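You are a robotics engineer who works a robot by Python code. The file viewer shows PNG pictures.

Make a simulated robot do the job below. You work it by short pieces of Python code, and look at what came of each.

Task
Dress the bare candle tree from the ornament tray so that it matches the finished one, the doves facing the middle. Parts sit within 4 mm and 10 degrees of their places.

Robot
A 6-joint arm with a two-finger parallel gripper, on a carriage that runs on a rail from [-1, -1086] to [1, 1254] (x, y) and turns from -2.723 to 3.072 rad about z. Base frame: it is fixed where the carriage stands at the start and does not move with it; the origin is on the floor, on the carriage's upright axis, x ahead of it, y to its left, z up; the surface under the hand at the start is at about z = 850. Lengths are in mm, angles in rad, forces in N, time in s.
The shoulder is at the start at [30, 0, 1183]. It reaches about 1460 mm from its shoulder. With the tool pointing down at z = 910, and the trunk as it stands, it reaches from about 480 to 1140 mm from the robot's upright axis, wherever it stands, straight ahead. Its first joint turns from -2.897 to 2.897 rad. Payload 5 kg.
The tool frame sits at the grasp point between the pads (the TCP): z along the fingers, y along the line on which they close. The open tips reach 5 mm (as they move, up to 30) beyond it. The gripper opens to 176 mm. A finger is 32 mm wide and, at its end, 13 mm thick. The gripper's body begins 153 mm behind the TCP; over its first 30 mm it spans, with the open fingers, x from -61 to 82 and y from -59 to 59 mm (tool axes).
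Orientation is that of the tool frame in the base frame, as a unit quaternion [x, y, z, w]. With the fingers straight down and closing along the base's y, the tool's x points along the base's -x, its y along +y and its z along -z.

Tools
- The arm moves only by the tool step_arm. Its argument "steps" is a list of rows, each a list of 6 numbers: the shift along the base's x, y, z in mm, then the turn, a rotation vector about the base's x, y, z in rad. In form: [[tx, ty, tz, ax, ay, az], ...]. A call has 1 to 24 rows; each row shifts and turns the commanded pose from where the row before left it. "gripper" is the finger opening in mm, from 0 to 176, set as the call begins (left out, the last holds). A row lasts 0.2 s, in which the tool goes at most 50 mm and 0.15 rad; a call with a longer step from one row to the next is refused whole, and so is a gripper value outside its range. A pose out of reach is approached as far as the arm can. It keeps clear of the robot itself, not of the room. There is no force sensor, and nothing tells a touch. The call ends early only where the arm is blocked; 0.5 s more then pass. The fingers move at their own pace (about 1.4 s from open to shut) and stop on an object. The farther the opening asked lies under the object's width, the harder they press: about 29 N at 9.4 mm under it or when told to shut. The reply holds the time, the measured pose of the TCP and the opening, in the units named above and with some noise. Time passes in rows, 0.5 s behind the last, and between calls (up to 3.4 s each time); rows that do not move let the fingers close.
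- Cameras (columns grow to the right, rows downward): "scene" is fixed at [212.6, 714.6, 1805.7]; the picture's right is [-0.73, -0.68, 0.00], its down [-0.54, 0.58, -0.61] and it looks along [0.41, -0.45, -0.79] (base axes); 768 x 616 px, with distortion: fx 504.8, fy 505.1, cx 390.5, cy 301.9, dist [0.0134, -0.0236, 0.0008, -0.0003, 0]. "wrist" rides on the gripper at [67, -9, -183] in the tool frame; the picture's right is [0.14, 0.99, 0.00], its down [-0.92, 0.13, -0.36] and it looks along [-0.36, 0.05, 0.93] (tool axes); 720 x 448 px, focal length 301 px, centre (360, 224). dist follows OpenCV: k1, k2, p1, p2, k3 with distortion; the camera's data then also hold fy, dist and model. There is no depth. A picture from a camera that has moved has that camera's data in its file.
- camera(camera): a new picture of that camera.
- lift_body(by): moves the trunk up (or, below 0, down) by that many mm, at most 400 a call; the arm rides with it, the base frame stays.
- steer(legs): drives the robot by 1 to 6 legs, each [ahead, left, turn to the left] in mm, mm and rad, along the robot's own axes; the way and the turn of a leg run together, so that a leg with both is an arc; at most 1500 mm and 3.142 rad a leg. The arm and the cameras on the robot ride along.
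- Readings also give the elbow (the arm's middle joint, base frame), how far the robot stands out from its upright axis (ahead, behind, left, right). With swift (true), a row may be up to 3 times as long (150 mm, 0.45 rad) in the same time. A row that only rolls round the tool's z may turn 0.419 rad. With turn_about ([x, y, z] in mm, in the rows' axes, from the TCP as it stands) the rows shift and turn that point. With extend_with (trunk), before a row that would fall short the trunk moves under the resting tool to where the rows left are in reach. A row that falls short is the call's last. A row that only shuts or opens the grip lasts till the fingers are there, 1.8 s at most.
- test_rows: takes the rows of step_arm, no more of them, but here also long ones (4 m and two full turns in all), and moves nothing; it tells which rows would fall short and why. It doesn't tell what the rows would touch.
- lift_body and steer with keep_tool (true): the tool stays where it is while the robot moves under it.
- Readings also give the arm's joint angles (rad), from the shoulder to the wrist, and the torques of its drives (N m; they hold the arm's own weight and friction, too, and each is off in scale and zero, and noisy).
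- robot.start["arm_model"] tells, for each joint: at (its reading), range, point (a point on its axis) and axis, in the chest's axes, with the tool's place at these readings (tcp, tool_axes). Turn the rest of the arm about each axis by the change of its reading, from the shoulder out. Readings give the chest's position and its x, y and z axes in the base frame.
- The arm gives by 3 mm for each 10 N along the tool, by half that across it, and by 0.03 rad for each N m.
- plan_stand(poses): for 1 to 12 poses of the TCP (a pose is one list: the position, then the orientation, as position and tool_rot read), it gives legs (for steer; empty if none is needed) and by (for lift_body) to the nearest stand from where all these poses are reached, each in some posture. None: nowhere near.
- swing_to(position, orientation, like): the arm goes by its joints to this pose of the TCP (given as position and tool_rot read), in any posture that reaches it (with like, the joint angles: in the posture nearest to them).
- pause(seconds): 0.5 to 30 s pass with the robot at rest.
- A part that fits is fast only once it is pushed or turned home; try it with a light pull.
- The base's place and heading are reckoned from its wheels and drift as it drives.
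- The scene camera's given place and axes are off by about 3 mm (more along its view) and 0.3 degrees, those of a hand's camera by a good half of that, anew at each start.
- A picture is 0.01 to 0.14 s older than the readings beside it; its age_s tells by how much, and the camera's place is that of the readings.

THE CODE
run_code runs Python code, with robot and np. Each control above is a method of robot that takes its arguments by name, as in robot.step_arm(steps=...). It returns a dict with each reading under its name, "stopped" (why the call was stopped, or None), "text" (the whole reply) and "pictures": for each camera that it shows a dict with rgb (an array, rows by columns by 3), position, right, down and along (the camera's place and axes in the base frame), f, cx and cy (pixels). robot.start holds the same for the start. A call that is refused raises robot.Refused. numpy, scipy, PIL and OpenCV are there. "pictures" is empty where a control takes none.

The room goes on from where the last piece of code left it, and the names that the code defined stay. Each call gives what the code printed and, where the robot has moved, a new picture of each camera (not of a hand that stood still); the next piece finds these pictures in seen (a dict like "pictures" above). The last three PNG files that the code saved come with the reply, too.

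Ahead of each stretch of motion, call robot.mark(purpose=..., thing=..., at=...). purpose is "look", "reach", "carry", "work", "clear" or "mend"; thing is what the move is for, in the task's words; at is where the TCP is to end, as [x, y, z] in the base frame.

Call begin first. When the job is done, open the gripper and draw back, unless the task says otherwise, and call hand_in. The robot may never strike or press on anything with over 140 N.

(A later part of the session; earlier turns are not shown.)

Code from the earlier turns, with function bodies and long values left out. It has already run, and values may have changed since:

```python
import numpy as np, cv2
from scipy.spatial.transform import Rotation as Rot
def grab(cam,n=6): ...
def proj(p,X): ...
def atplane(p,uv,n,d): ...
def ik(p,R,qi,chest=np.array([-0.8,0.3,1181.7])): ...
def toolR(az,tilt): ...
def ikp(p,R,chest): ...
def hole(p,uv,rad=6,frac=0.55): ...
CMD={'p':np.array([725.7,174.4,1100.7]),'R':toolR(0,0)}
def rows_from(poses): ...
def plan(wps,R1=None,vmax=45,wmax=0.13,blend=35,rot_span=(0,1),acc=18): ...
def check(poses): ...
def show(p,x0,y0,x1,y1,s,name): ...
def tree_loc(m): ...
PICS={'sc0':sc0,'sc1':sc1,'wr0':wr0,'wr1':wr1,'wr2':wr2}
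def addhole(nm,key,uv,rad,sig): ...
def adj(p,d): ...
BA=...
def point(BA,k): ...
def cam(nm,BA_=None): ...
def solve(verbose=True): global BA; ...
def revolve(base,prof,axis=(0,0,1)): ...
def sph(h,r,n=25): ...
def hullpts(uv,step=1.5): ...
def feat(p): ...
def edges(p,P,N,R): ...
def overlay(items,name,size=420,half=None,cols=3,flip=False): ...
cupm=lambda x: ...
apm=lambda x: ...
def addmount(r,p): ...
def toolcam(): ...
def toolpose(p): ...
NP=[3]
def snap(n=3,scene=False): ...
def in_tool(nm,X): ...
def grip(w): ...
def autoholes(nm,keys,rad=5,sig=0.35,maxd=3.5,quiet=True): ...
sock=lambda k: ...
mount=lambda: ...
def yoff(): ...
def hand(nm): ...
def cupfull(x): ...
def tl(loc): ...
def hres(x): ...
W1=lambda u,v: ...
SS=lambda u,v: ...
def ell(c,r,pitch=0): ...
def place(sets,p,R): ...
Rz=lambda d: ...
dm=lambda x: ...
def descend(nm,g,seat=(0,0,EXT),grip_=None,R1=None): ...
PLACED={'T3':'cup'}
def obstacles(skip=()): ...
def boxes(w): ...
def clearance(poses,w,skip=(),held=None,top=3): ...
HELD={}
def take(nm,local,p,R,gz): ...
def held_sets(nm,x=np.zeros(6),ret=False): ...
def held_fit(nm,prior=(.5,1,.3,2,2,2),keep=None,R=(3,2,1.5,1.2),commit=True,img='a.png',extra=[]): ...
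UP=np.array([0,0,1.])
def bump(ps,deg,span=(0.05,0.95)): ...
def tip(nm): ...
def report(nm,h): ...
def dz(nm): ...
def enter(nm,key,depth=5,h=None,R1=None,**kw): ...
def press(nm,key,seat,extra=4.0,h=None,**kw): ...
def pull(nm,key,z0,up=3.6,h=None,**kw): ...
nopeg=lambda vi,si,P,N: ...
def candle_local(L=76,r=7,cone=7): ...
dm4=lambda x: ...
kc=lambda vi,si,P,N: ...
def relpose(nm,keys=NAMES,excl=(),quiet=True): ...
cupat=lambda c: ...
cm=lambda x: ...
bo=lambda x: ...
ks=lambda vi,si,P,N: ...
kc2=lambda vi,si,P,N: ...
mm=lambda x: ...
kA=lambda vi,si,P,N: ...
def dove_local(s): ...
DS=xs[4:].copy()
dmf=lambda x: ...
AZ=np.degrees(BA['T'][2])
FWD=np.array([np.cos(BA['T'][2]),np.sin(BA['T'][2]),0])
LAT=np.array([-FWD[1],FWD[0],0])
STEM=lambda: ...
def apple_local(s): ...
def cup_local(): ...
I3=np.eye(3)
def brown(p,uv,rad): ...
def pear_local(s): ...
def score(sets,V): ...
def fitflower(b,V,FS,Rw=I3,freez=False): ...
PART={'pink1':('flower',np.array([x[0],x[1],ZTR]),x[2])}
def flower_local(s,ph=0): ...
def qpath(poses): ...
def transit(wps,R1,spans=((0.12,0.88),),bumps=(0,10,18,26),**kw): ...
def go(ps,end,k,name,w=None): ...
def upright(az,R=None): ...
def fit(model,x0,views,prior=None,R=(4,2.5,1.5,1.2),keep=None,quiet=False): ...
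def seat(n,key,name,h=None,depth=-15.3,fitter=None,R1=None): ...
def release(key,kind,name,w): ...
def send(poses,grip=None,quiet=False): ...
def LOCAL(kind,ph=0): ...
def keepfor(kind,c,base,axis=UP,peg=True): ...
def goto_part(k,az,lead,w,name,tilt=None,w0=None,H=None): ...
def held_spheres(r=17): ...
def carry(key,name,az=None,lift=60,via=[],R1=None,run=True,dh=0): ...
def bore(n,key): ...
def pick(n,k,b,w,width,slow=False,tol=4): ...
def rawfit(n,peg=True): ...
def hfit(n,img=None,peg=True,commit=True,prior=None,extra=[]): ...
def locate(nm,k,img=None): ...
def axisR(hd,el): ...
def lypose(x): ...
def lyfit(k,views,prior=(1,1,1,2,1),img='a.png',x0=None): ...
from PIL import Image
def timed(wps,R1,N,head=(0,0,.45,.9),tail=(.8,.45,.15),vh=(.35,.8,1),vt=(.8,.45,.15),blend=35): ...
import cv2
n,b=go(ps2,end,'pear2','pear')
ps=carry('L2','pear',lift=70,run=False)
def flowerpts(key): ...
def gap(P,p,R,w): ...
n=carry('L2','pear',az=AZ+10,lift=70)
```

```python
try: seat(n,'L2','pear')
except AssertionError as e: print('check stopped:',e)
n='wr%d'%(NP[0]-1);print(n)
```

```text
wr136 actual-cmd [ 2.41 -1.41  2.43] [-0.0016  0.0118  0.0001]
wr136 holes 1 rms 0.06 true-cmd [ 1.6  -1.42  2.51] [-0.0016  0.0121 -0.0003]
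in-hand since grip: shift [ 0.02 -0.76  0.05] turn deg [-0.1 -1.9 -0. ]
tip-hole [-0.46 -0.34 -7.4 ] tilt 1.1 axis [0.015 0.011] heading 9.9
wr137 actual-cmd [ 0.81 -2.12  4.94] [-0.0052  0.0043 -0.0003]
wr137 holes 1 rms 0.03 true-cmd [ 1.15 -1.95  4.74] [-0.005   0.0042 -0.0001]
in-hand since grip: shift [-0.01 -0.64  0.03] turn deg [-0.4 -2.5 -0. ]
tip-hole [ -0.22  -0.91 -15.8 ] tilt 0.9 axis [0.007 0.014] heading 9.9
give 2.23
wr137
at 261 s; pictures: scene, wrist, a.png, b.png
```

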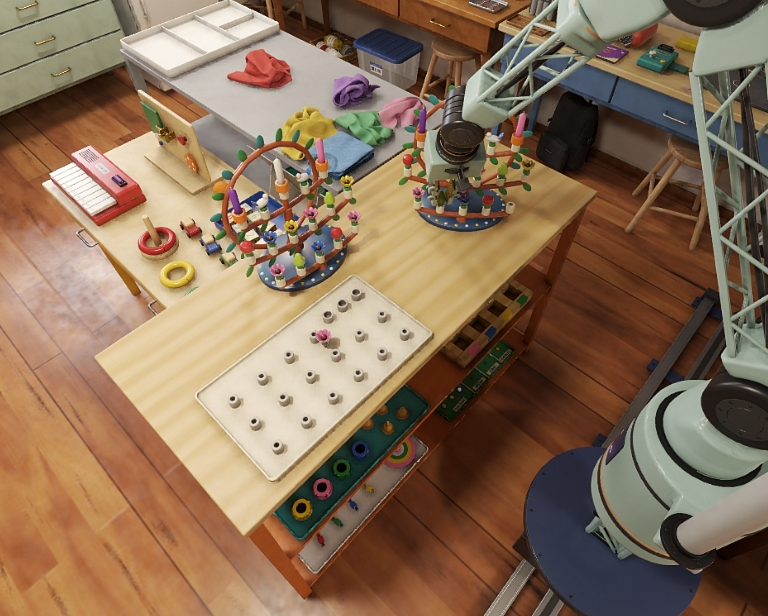

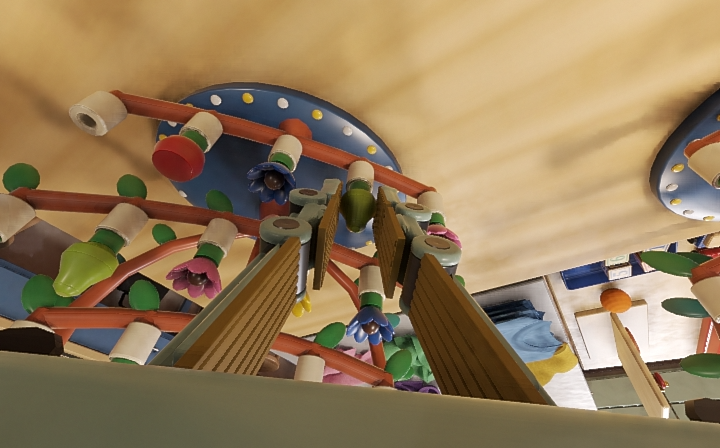

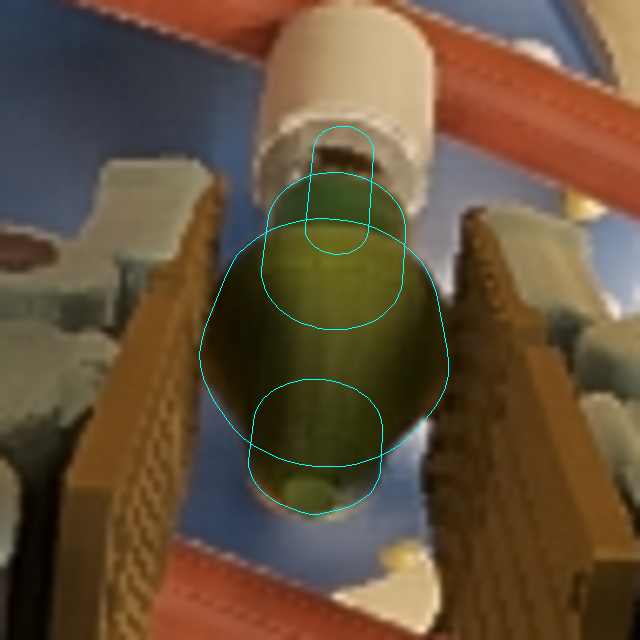

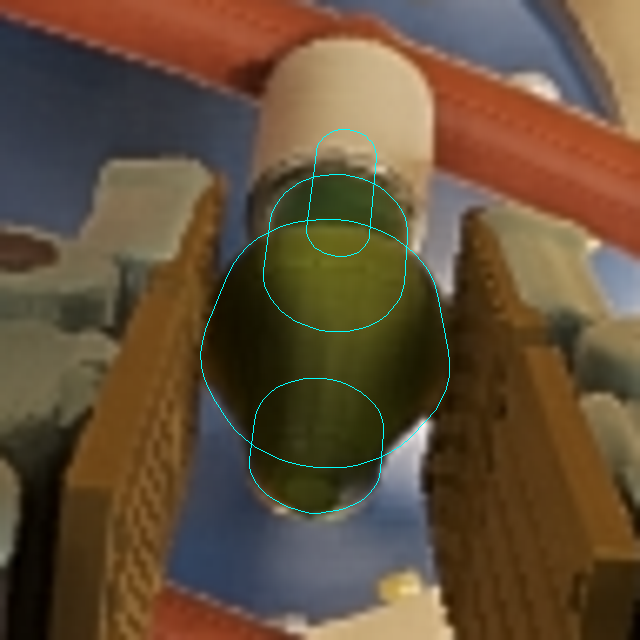

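```python
back=release('L2','pear','pear',34)
back=CMD['p']-58*CMD['R'][:,2]
n=snap();relpose(n);print(in_tool(n,point(BA,'L2')+20*UP),in_tool(n,point(BA,'L1')+28*UP))
print(PART['pink1'])
for da in (-10,0,10):
    ps,end=goto_part('pink1',AZ+da,[back,back-60*FWD],47,'pink flower',w0=34)
print(np.array([p for p,_ in ps]).round(0),end)
```

```text
grip 33.8 t 261.4 None
wr138 actual-cmd [ 0.77 -1.01  2.38] [-0.0018  0.0014 -0.0009]
wr138 holes 1 rms 0.03 true-cmd [ 1.15 -0.94  2.27] [-0.0017  0.0012 -0.0007]
[[-0.4664 -0.953  20.9649]] [[-18.5247  58.0006   6.3359]]
('flower', array([731.8461, 361.0017, 855.3   ]), np.float64(34.12108430275918))
rows 14 bump 0 (0.15, 0.88) max dq 0.13 min q5 0.43 end [-0.66  0.64  0.    1.68 -0.53  0.97  2.06]
clear [('bareL2part', (np.float64(-1.0), 1)), ('bareL1part', (np.float64(3.0), 1)), ('bareL3part', (np.float64(9.3), 1)), ('bareL2', (np.float64(12.7), 1))] lowest z 921.6
clear [('traypeg', (np.float64(3.5), 1))] lowest z 878.5
rows 14 bump 0 (0.15, 0.88) max dq 0.11 min q5 0.43 end [-0.67  0.61  0.    1.74 -0.58  0.88  1.95]
clear [('bareL2part', (np.float64(-1.0), 1)), ('bareL1part', (np.float64(3.0), 1)), ('bareL3part', (np.float64(9.3), 1)), ('bareL2', (np.float64(12.7), 1))] lowest z 921.6
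clear [('traypeg', (np.float64(7.2), 1))] lowest z 878.5
rows 14 bump 0 (0.15, 0.88) max dq 0.1 min q5 0.43 end [-0.66  0.57  0.    1.81 -0.63  0.78  1.84]
clear [('bareL2part', (np.float64(-1.0), 1)), ('bareL1part', (np.float64(3.0), 1)), ('bareL3part', (np.float64(9.3), 1)), ('bareL2', (np.float64(12.7), 1))] lowest z 921.6
clear [('traypeg', (np.float64(9.1), 1))] lowest z 878.5
[[ 792. -107.  962.]
 [ 783.  -98.  987.]
 [ 757.  -69. 1006.]
 [ 740.  -26. 1005.]
 [ 737.   21. 1004.]
 [ 736.   67. 1003.]
 [ 734.  114. 1002.]
 [ 733.  161. 1001.]
 [ 731.  207. 1000.]
 [ 729.  254.  999.]
 [ 728.  300.  997.]
 [ 727.  340.  980.]
 [ 726.  360.  963.]
 [ 726.  367.  957.]] [725.6309 366.7345 912.4262]
at 261 s; pictures: scene, wrist
```

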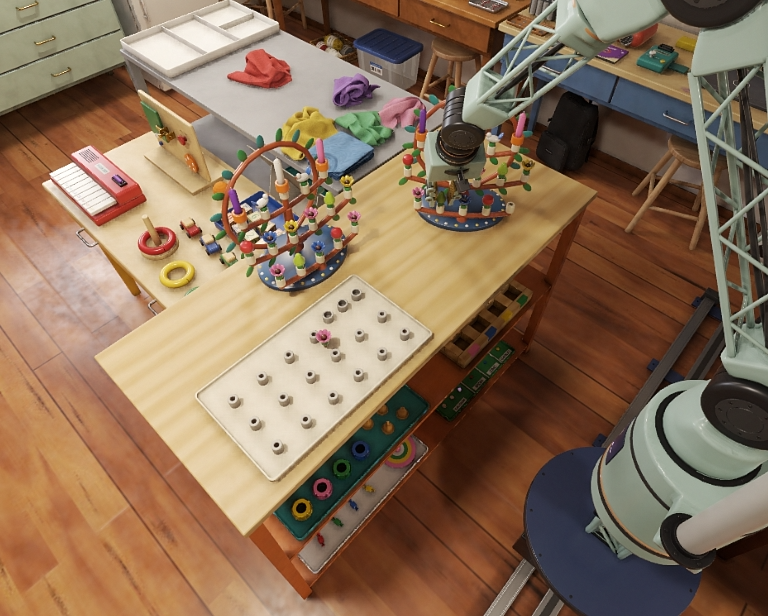

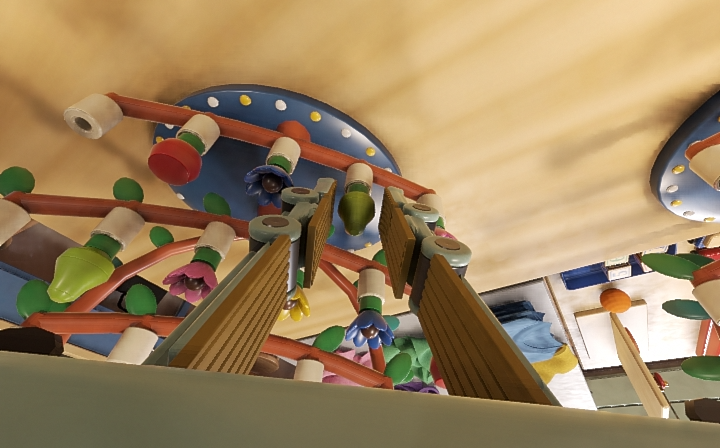

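```python
f10=np.array([np.cos(np.radians(AZ+10)),np.sin(np.radians(AZ+10)),0])
ps,end=goto_part('pink1',AZ,[back,back-60*f10],47,'pink flower',w0=34)
n,b=go(ps,end,'pink1','pink flower');print(b,PART['pink1'][1])
```

```text
rows 14 bump 0 (0.15, 0.88) max dq 0.11 min q5 0.43 end [-0.67  0.61  0.    1.74 -0.58  0.88  1.95]
clear [('bareL2part', (np.float64(-1.0), 1)), ('bareL1part', (np.float64(3.1), 1)), ('bareL3part', (np.float64(9.3), 1)), ('bareL2', (np.float64(12.7), 1))] lowest z 921.6
clear [('traypeg', (np.float64(7.2), 1))] lowest z 878.5
t 264.6 cmd [726.7 367.7 957.4] err [ 2.6 -4.3  4.1] rot [-0.004  0.002 -0.002] grip 33.8 stop None q [-0.66, 0.604, 0.0, 1.735, -0.579, 0.888, 1.943] chest 1048.2
wr139 actual-cmd [ 3.46 -2.86  3.68] [-0.004   0.0059 -0.0008]
wr139 holes 10 rms 0.16 true-cmd [ 3.52 -3.24  4.27] [-0.0043  0.0056 -0.0016]
pink1 seen at [731.99 361.  ] moved [0.14 0.  ]
[731.9556 361.0446 855.3   ] [731.8461 361.0017 855.3   ]
at 265 s; pictures: scene, wrist, a.png
```

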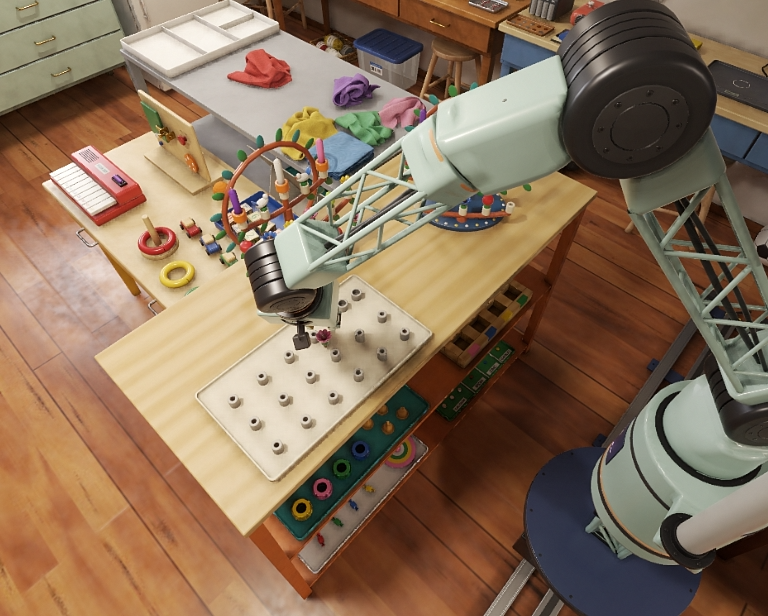

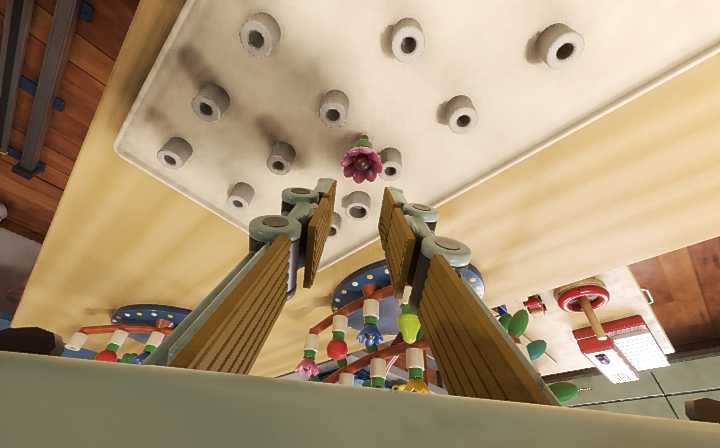

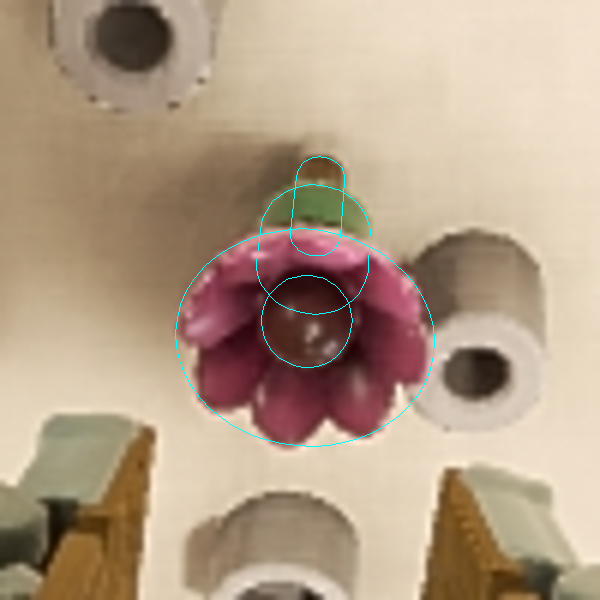

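```python
n=pick(n,'pink1',b,47,33,slow=True)
ps=carry('L5','pink flower',lift=70,run=False);print(np.array([p for p,_ in ps]).round(0));print(robot.test_rows(steps=rows_from(ps))['text'][:300])
```

```text
wr140 actual-cmd [ 3.65 -1.3   3.73] [-0.005   0.005  -0.0002]
wr140 holes 7 rms 0.2 true-cmd [ 2.86 -1.85  3.34] [-0.0047  0.0051 -0.0012]
pink1 seen at [732.06 361.5 ] moved [0.21 0.5 ]
off [-1.61 -0.   -0.26]
grip 33.5 t 266.7 None
wr141 actual-cmd [2.57 0.39 2.4 ] [-0.      0.0064  0.001 ]
wr141 holes 5 rms 0.12 true-cmd [ 2.17 -1.3   3.74] [-0.0007  0.0063  0.    ]
bias [ 0.07  0.    0.01 -0.01  0.25 -0.  ]
in-hand since grip: shift [-0.    0.53 -0.  ] turn deg [ 0.4  0.  -0. ]
rows 17 bump 0 (0.4, 0.9) max dq 0.09 min q5 0.39 end [ 0.21  0.3   0.    2.21 -0.8   0.39  1.39]
clear [('traypeg', (np.float64(3.5), 1)), ('bareL5', (np.float64(8.0), 17)), ('bareM5part', (np.float64(17.9), 17)), ('bareM6', (np.float64(20.7), 17))] lowest z 877.7
clear [('bareL4part', (np.float64(7.7), 1)), ('bareL5', (np.float64(16.6), 1)), ('bareM5', (np.float64(20.7), 1))] lowest z 934.3
[[ 723.  371.  919.]
 [ 723.  371.  947.]
 [ 718.  345.  980.]
 [ 708.  299.  984.]
 [ 698.  253.  989.]
 [ 688.  207.  993.]
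 [ 678.  161.  997.]
 [ 669.  115. 1001.]
 [ 659.   69. 1005.]
 [ 649.   23. 1009.]
 [ 639.  -23. 1013.]
 [ 629.  -69. 1017.]
 [ 619. -115. 1021.]
 [ 615. -161. 1022.]
 [ 635. -198. 1010.]
 [ 650. -217. 1000.]
 [ 655. -224.  997.]]
every row is in reach
at 267 s; pictures: scene, wrist, b.png
```

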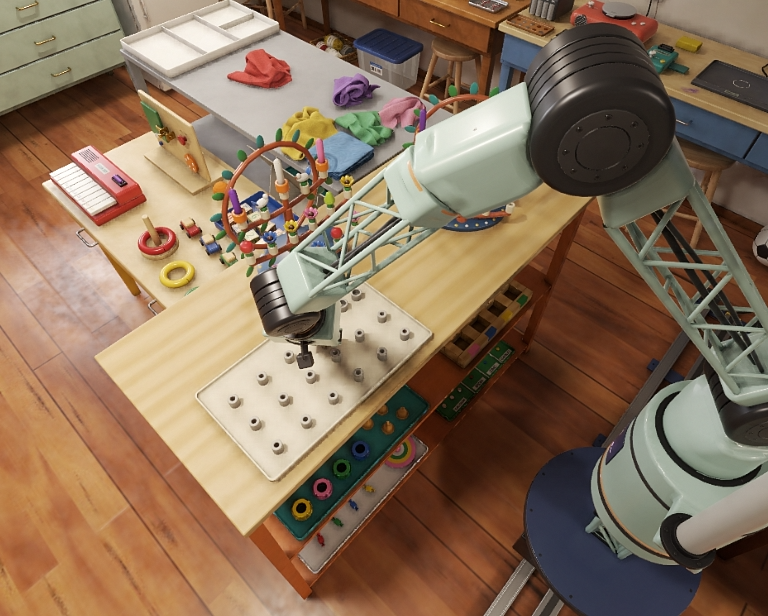

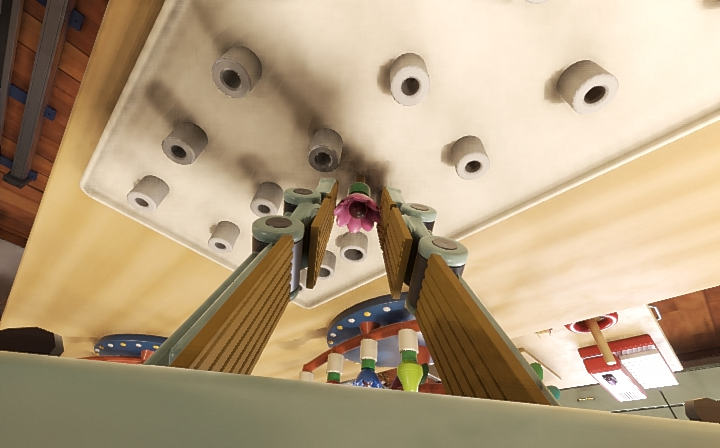

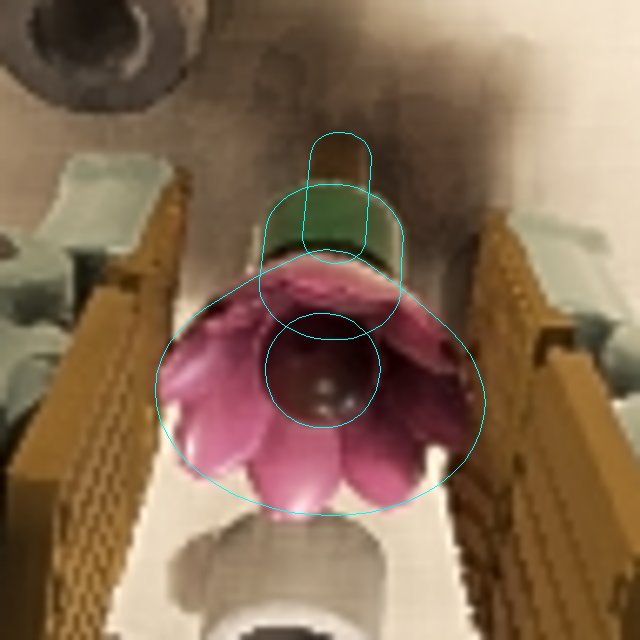

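```python
n=carry('L5','pink flower',lift=70)
```

```text
rows 17 bump 0 (0.4, 0.9) max dq 0.09 min q5 0.39 end [ 0.21  0.3   0.    2.21 -0.8   0.39  1.39]
clear [('traypeg', (np.float64(3.5), 1)), ('bareL5', (np.float64(8.0), 17)), ('bareM5part', (np.float64(17.9), 17)), ('bareM6', (np.float64(20.7), 17))] lowest z 877.7
clear [('bareL4part', (np.float64(7.7), 1)), ('bareL5', (np.float64(16.6), 1)), ('bareM5', (np.float64(20.7), 1))] lowest z 934.3
t 270.7 cmd [ 655.4 -223.7  997.3] err [ 1.  -4.2  2.5] rot [-0.     0.003  0.   ] grip 33.5 stop None q [0.213, 0.304, 0.0, 2.204, -0.77, 0.394, 1.361] chest 1048.2
wr142 actual-cmd [ 1.24 -3.39  2.96] [-0.0009  0.0065  0.0001]
wr142 holes 1 rms 0.07 true-cmd [ 1.01 -3.03  2.65] [-0.0006  0.0067  0.0001]
in-hand since grip: shift [-0.17  0.36 -0.03] turn deg [ 1.7 -0.2 -0. ]
tip-hole [ 0.09 -3.93 15.72] tilt 1.5 axis [0.02  0.017] heading -0.6
at 271 s; pictures: scene, wrist, c.png
```

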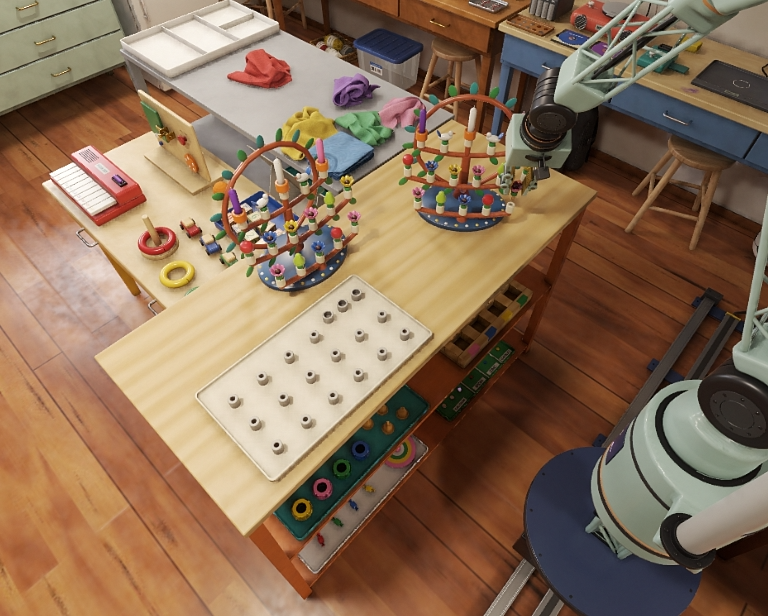

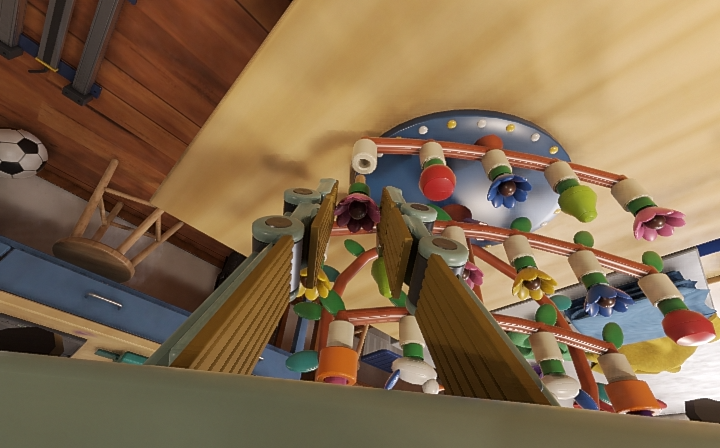

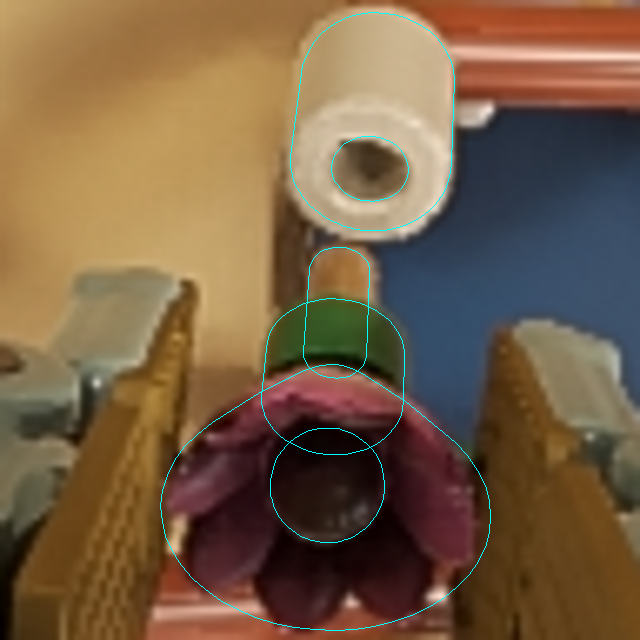

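```python
try: seat(n,'L5','pink flower')
except AssertionError as e: print('check stopped:',e)
n='wr%d'%(NP[0]-1);print(n)
```

```text
wr143 actual-cmd [ 1.62 -1.8   2.72] [-0.002   0.0085 -0.0012]
wr143 no holes
in-hand since grip: shift [-0.09  0.03 -0.07] turn deg [ 1.7 -2.9 -0. ]
tip-hole [ 0.49  1.14 -5.43] tilt 1.6 axis [0.022 0.019] heading -0.7
wr144 actual-cmd [ 0.52 -2.41  4.99] [-0.0063  0.0046 -0.0011]
wr144 no holes
in-hand since grip: shift [ 0.21  0.34 -0.07] turn deg [ 2.9 -1.6 -0. ]
tip-hole [ -0.63  -0.28 -15.77] tilt 1.7 axis [0.018 0.023] heading -0.7
give 2.27
wr144
at 273 s; pictures: scene, wrist, a.png, b.png
```

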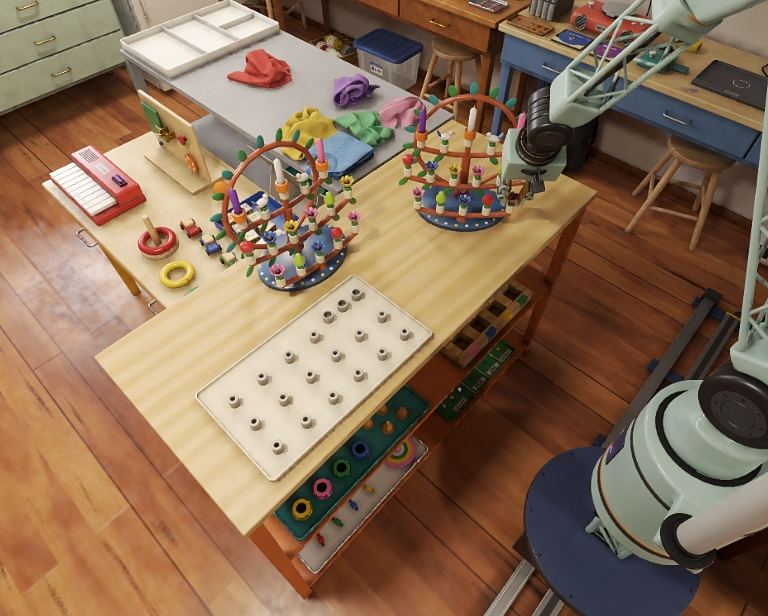

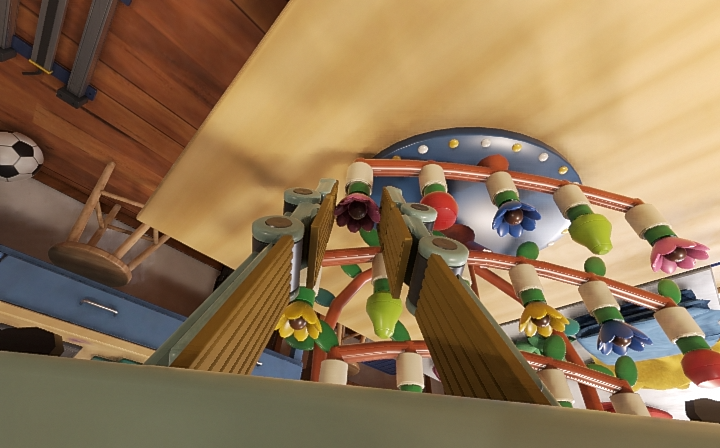

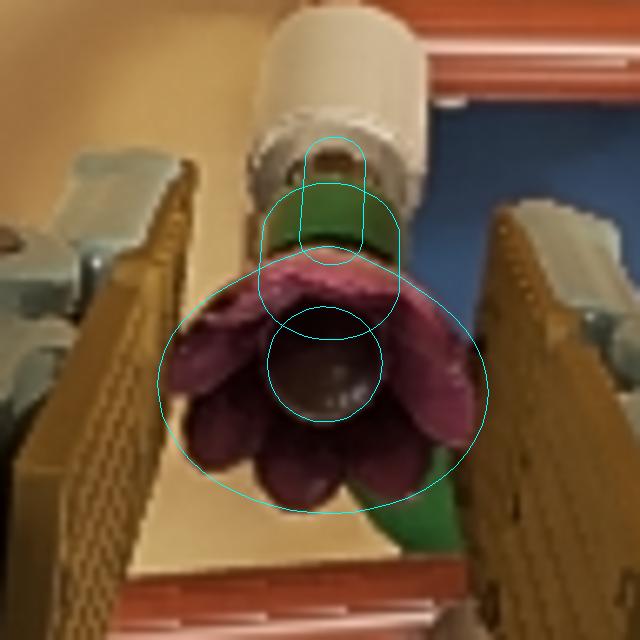

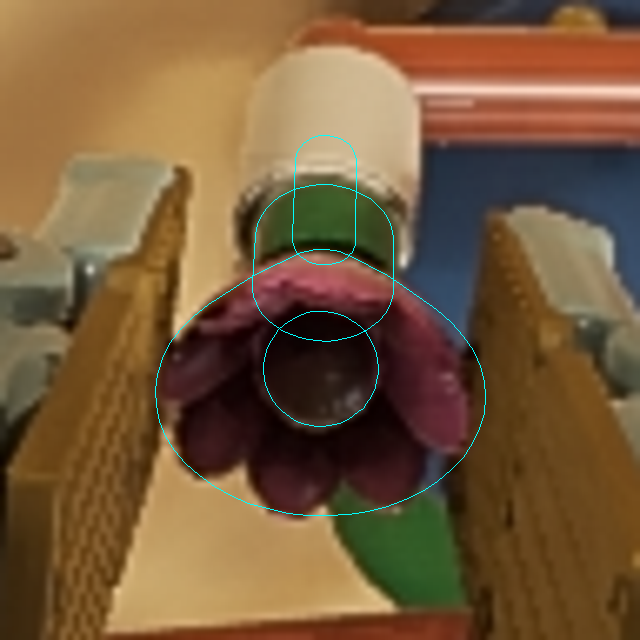

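```python
back=release('L5','flower','pink flower',45)
n=snap();print(in_tool(n,point(BA,'L5')+28*UP))
tc=toolcam()
C=point(BA,'L3');print(C,[point(BA,k).round(0) for k in('T1','T2','T3','T4','T5')])
def vis(p,R,X): return proj(tc,(np.atleast_2d(X)-p)@R)
for (dist,lat,z,tilt) in [(150,0,1020,45),(150,20,1030,50),(130,0,1040,50),(130,30,1060,50),(150,60,1050,50),(120,-60,1040,50),(150,-60,1030,45)]:
    p=C-dist*FWD+lat*LAT;p[2]=z;R=toolR(AZ,tilt)
    ps=plan([back,back-55*FWD+8*UP,p],R,rot_span=(0.3,1))
    t=robot.test_rows(steps=rows_from(ps))['text']
    print((dist,lat,z,tilt),p.round(0),len(ps),t[:70],qpath(ps)[-1].round(2))
    print('   ',vis(p,R,[point(BA,'T2')+25*UP,point(BA,'T4')+25*UP,point(BA,'T3')+80*UP,point(BA,'L1'),point(BA,'L5')]).round(0).tolist())
```

```text
grip 44.5 t 273.5 None
wr145 actual-cmd [ 2.83 -1.46  1.63] [0.0023 0.0043 0.0006]
[[-5.079  -2.8394 12.202 ]]
[ 755.425  -155.7998  912.1757] [array([ 912., -158., 1044.]), array([ 865., -196., 1032.]), array([ 818., -234., 1053.]), array([ 771., -271., 1032.]), array([ 725., -309., 1044.])]
(150, 0, 1020, 45) [ 661.  -39. 1020.] 8 every row is in reach [-0.29  0.32  0.    2.34 -1.43  0.72  2.43]
    [[381.0, 325.0], [293.0, 315.0], [330.0, 383.0], [449.0, 214.0], [254.0, 188.0]]
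(150, 20, 1030, 50) [ 677.  -26. 1030.] 8 every row is in reach [-0.34  0.35  0.    2.32 -1.48  0.81  2.51]
    [[369.0, 300.0], [283.0, 290.0], [318.0, 354.0], [436.0, 193.0], [240.0, 166.0]]
(130, 0, 1040, 50) [ 674.  -55. 1040.] 8 every row is in reach [-0.29  0.32  0.    2.34 -1.51  0.79  2.5 ]
    [[386.0, 293.0], [297.0, 282.0], [334.0, 348.0], [458.0, 180.0], [255.0, 152.0]]
(130, 30, 1060, 50) [ 697.  -36. 1060.] 8 every row is in reach [-0.31  0.32  0.    2.27 -1.43  0.81  2.39]
    [[365.0, 275.0], [277.0, 265.0], [313.0, 329.0], [434.0, 162.0], [233.0, 133.0]]
(150, 60, 1050, 50) [ 708.   -1. 1050.] 9 every row is in reach [-0.36  0.36  0.    2.23 -1.39  0.84  2.4 ]
    [[342.0, 282.0], [257.0, 272.0], [290.0, 334.0], [405.0, 174.0], [211.0, 147.0]]
(120, -60, 1040, 50) [ 633. -100. 1040.] 7 every row is in reach [-0.22  0.27  0.    2.44 -1.63  0.76  2.56]
    [[431.0, 297.0], [342.0, 287.0], [382.0, 354.0], [511.0, 184.0], [306.0, 155.0]]
(150, -60, 1030, 45) [ 615.  -77. 1030.] 7 every row is in reach [-0.24  0.25  0.    2.44 -1.5   0.7   2.47]
    [[425.0, 322.0], [338.0, 312.0], [378.0, 379.0], [495.0, 214.0], [306.0, 188.0]]
at 274 s; pictures: scene, wrist
```

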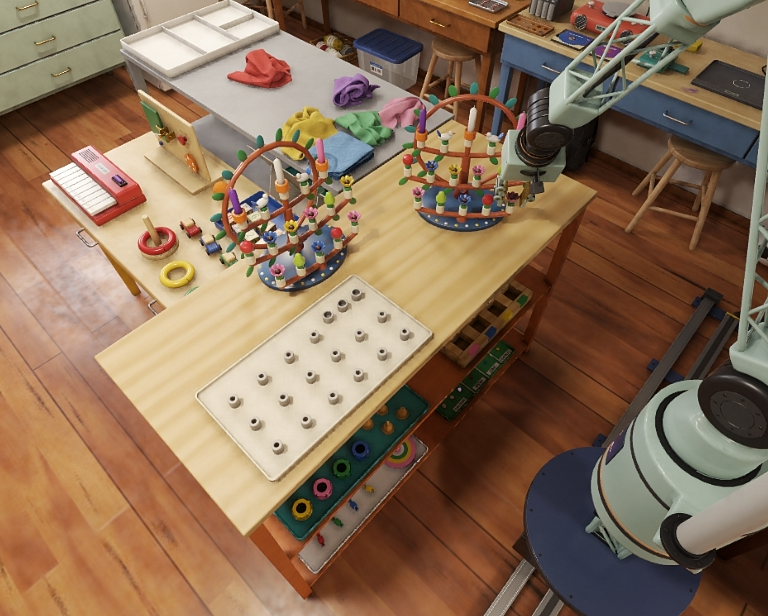

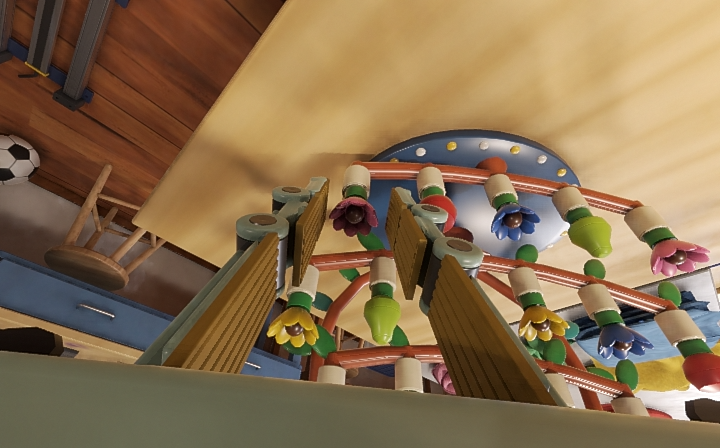

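```python
p=C-150*FWD-35*LAT;p[2]=1045;R=toolR(AZ,50)
back=CMD['p']-58*CMD['R'][:,2]-1.5*CMD['R'][:,1]
ps=plan([back,back-55*FWD+12*UP,p],R,rot_span=(0.3,1),vmax=40)
print(np.array([q for q,_ in ps]).round(0));print(robot.test_rows(steps=rows_from(ps))['text'][:100])
clearance(ps[:3],45,top=3)
c0=dict(CMD);CMD.update(p=ps[2][0],R=ps[2][1]);clearance(ps[3:],150,top=3);CMD.update(c0)
robot.mark(purpose="clear",thing="pink flower",at=list(p.round(0)))
send(ps[:3],quiet=True)
rest=plan([p],R,vmax=40);clearance(rest,150,top=3)
send(rest,grip=150)
n=snap(5);S=grab('scene',5)
Image.fromarray(cv2.resize(np.rot90(PICS[n]['rgb'].astype(np.uint8),2)[60:340,180:560].copy(),None,fx=4,fy=4,interpolation=cv2.INTER_CUBIC)).save('w.png')
Image.fromarray(cv2.resize(S['rgb'][70:300,190:560].astype(np.uint8),None,fx=4,fy=4,interpolation=cv2.INTER_CUBIC)).save('s.png')
```

```text
[[ 652. -217.  972.]
 [ 644. -208.  996.]
 [ 627. -187. 1019.]
 [ 611. -156. 1028.]
 [ 615. -124. 1034.]
 [ 625.  -92. 1040.]
 [ 632.  -69. 1044.]
 [ 634.  -61. 1045.]]
every row is in reach
clear [('bareL5part', (np.float64(4.0), 1)), ('bareL4part', (np.float64(6.2), 1)), ('bareL5', (np.float64(15.6), 1))] lowest z 932.4
clear [] lowest z 988.1
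clear [] lowest z 985.9
t 276.3 cmd [ 634.1  -60.9 1045. ] err [ 1.8 -3.5  2.7] rot [0.003 0.001 0.002] grip 150.4 stop None q [-0.291, 0.267, 0.0, 2.41, -1.529, 0.785, 2.517] chest 1047.3
wr146 actual-cmd [ 3.75 -2.91  2.02] [0.0045 0.0029 0.0019]
at 276 s; pictures: scene, wrist, w.png, s.png
```

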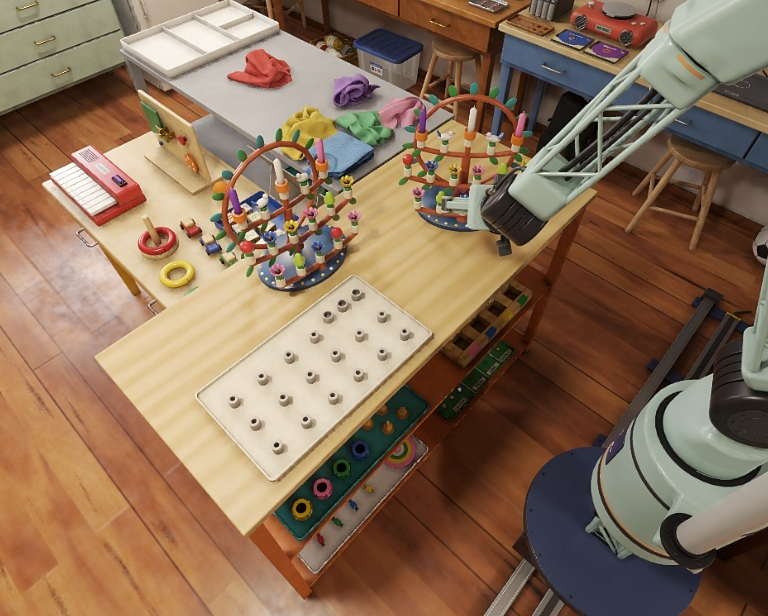

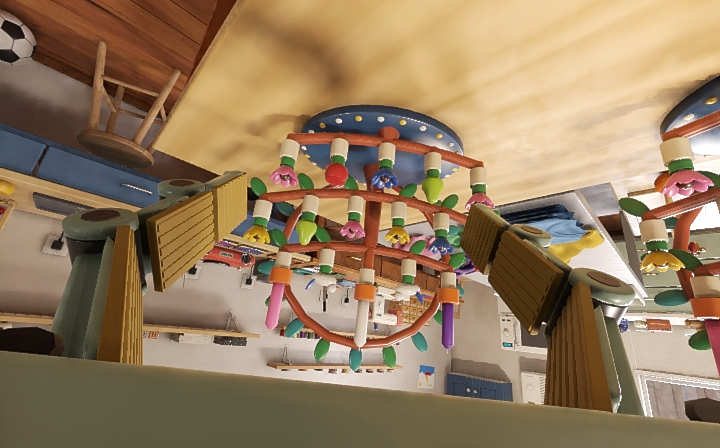

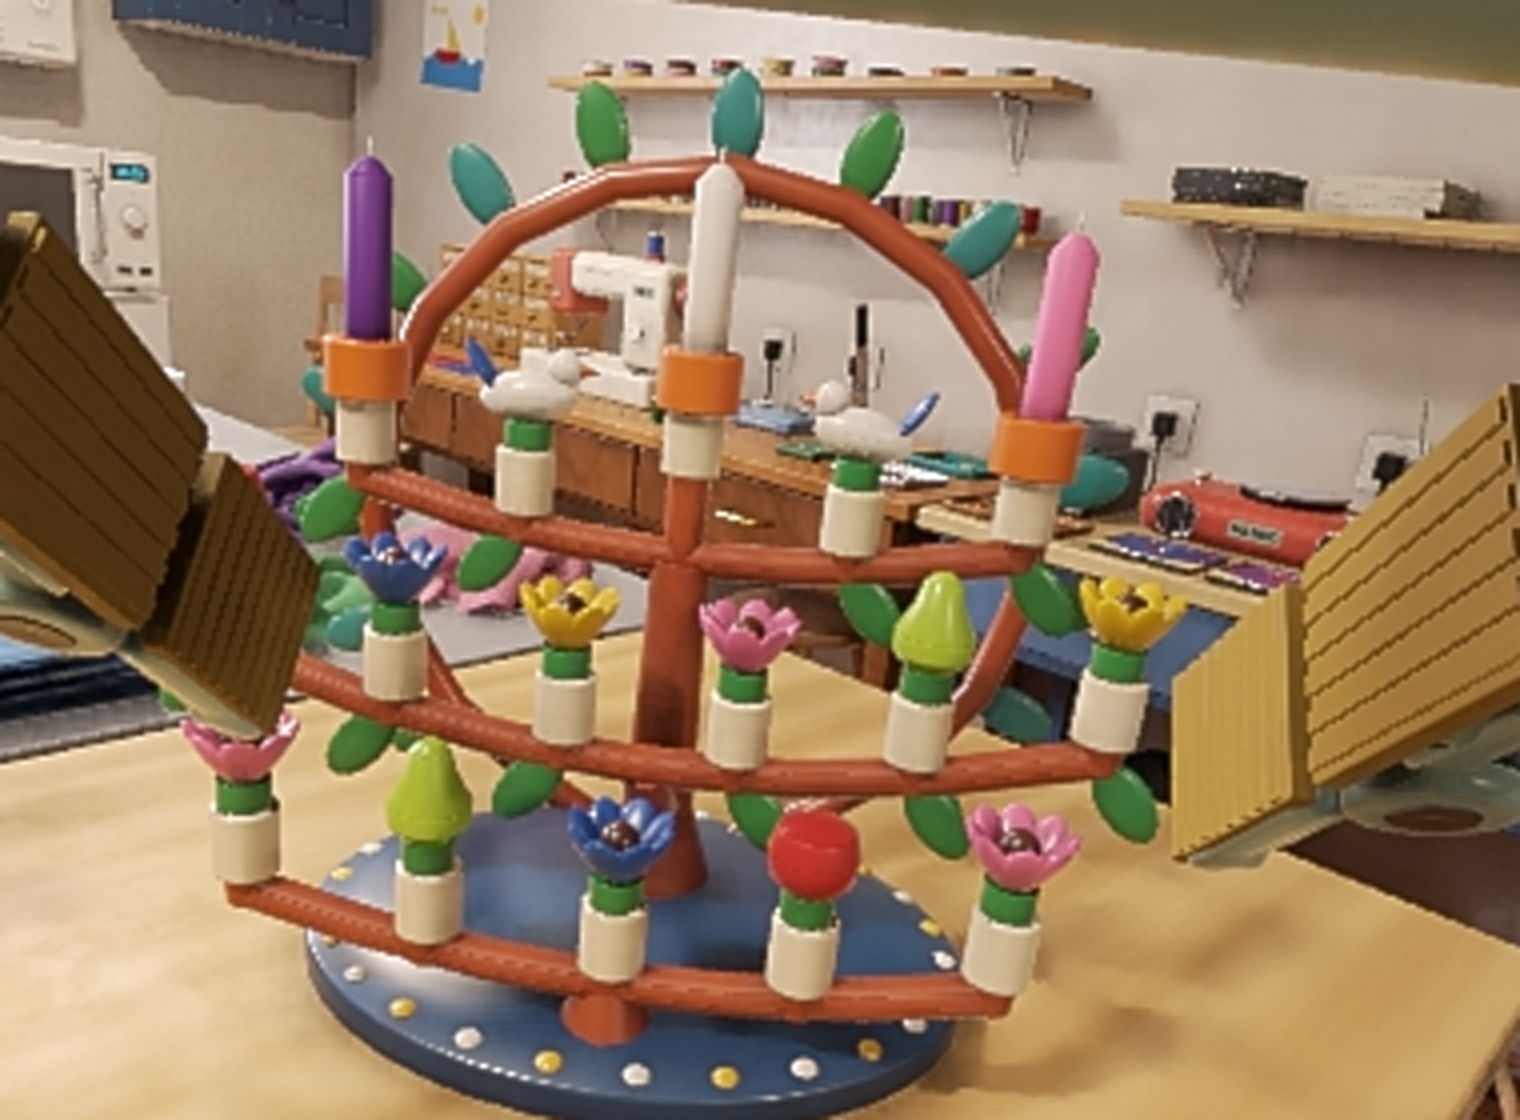

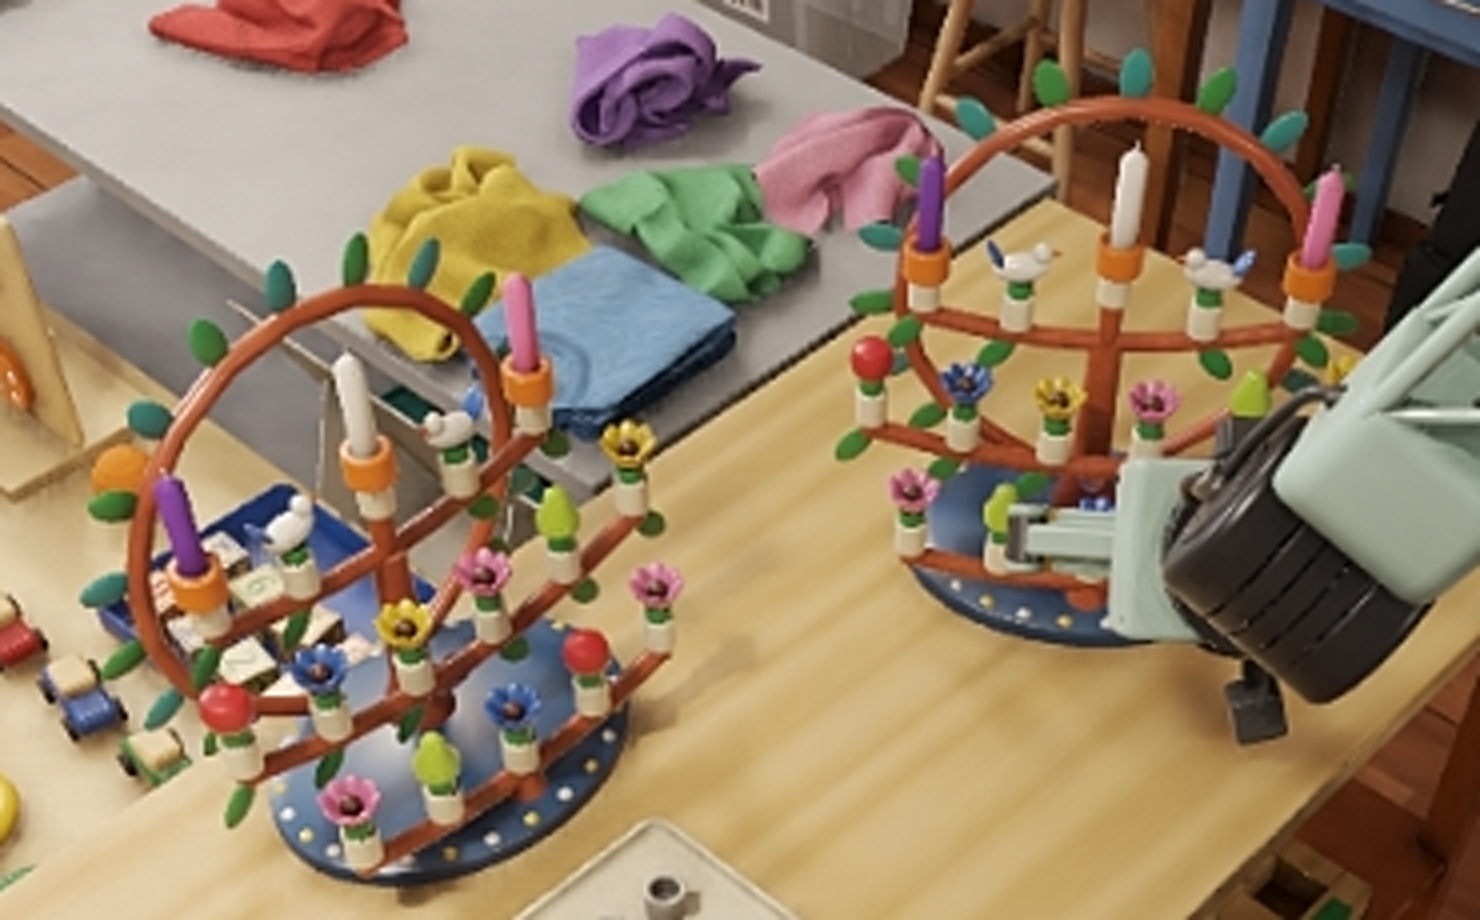

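```python
PICS['sc_end']=S;cw=cam(n);cs=cam('sc_end')
items=[]
for k in ['M2','M3','M4','M5','M6','L1','L2','L3','L4','L5']:
    h=point(BA,k)-15.3*UP;L_=LOCAL(PLACED[k])
    m=lambda x:place(L_,h+x[0]*LAT+x[1]*UP,Rot.from_rotvec(FWD*np.radians(x[2])).as_matrix())
    x=fit(m,[0,0,0],[cw],prior=(3,3,5),R=(2,1.5,1.2),quiet=True,keep=lambda vi,si,P,N:np.full(len(P),si<len(L_)-1))
    print(k,PLACED[k],'side,up mm, lean deg',x.round(1));items.append((cw,m([0,0,0])[:-1]))
for k,s in(('T2',-1),('T4',1)):
    h=point(BA,k)-15.3*UP;a0=np.arctan2(s*LAT[1],s*LAT[0])
    m=lambda x:place(dove_local(DS)[:-1],h+x[0]*LAT+x[1]*UP,Rot.from_rotvec([0,0,a0+np.radians(x[2])]).as_matrix())
    x=fit(m,[0,0,0],[cw,cs],prior=(2,2,10),R=(2,1.5,1.2),quiet=True);print(k,'side,up mm, heading off deg',x.round(1))
    items.append((cw,m([0,0,0])))
overlay(items,'a.png',size=330,cols=4,flip=True,half=24)
overlay([(cs,place(dove_local(DS)[:-1],point(BA,k)-15.3*UP,Rot.from_rotvec([0,0,np.arctan2(s*LAT[1],s*LAT[0])]).as_matrix())) for k,s in(('T2',-1),('T4',1))]+[(cs,place(LOCAL('apple'),point(BA,'M1')-15.3*UP,I3))],'b.png',size=420,half=16)
```

```text
M2 flower side,up mm, lean deg [-0.1  1.1 -0.2]
M3 flower side,up mm, lean deg [ 0.6  0.7 -0.4]
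M4 flower side,up mm, lean deg [ 0.5  0.9 -0.9]
M5 pear side,up mm, lean deg [ 0.1  0.6 -1.4]
M6 flower side,up mm, lean deg [2.3 0.5 0.3]
L1 flower side,up mm, lean deg [-0.1  1.1  0.2]
L2 pear side,up mm, lean deg [0.5 1.2 0. ]
L3 flower side,up mm, lean deg [0.5 1.1 0.3]
L4 apple side,up mm, lean deg [ 0.7  1.2 -1.8]
L5 flower side,up mm, lean deg [ 1.4  0.6 -1.2]
T2 side,up mm, heading off deg [-0.1  0.3 -0.3]
T4 side,up mm, heading off deg [ 0.6 -0.2 -0.9]
at 276 s; pictures: a.png, b.png
```

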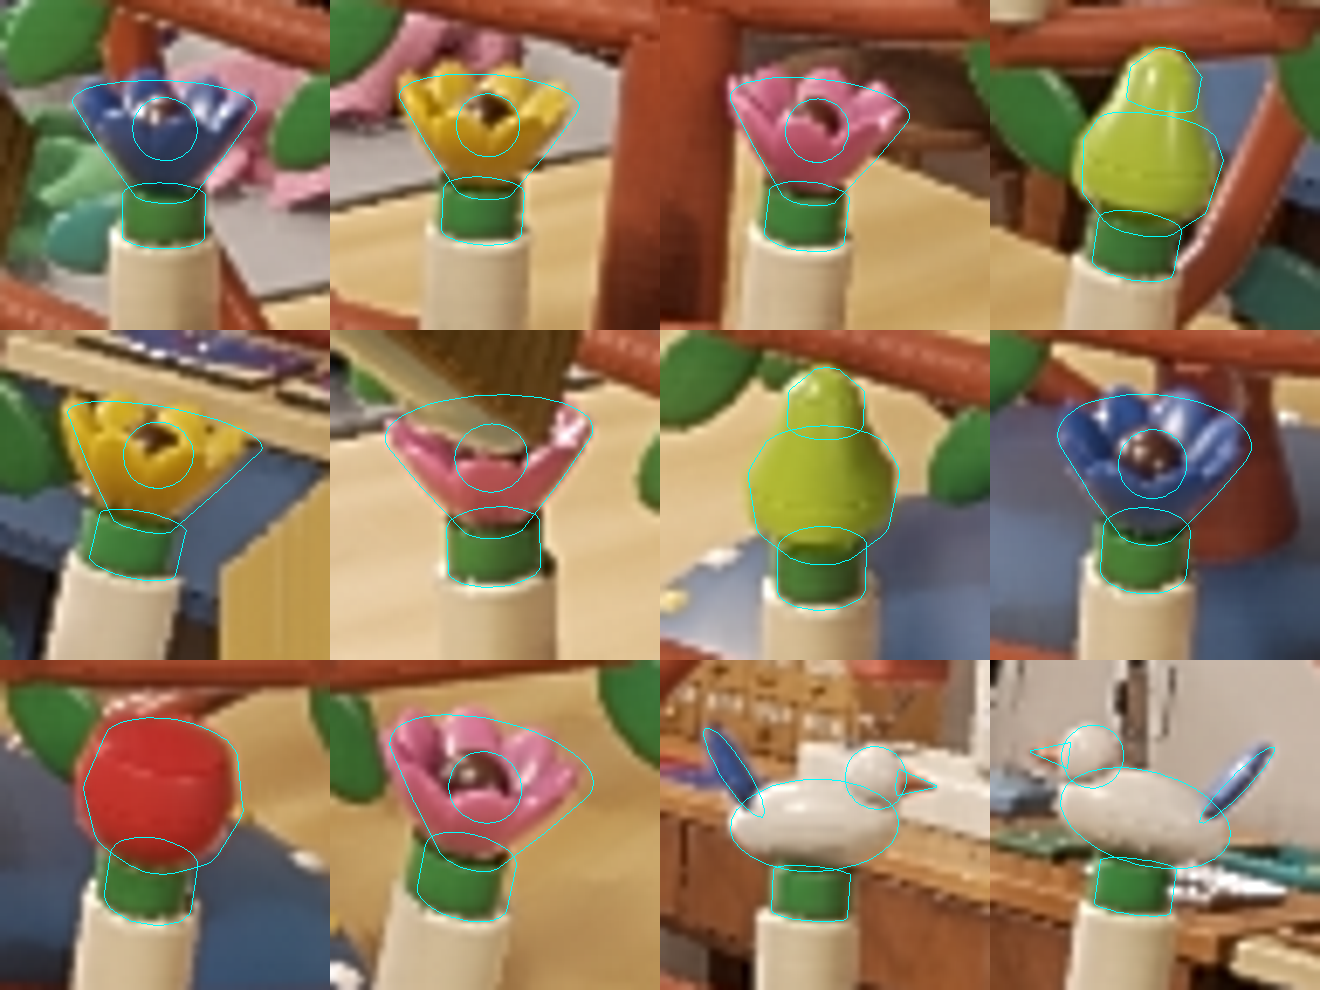

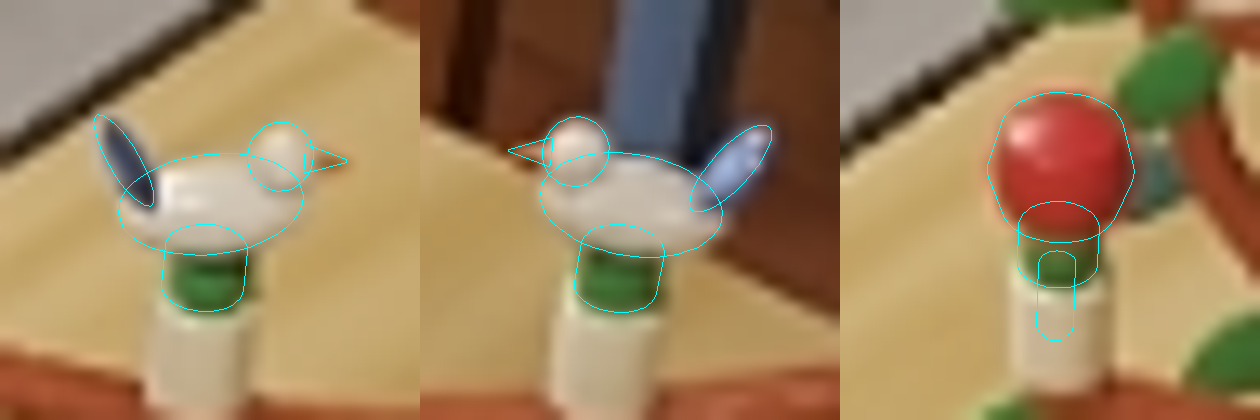

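Request:
hand_in()

```text
Handed in.
```

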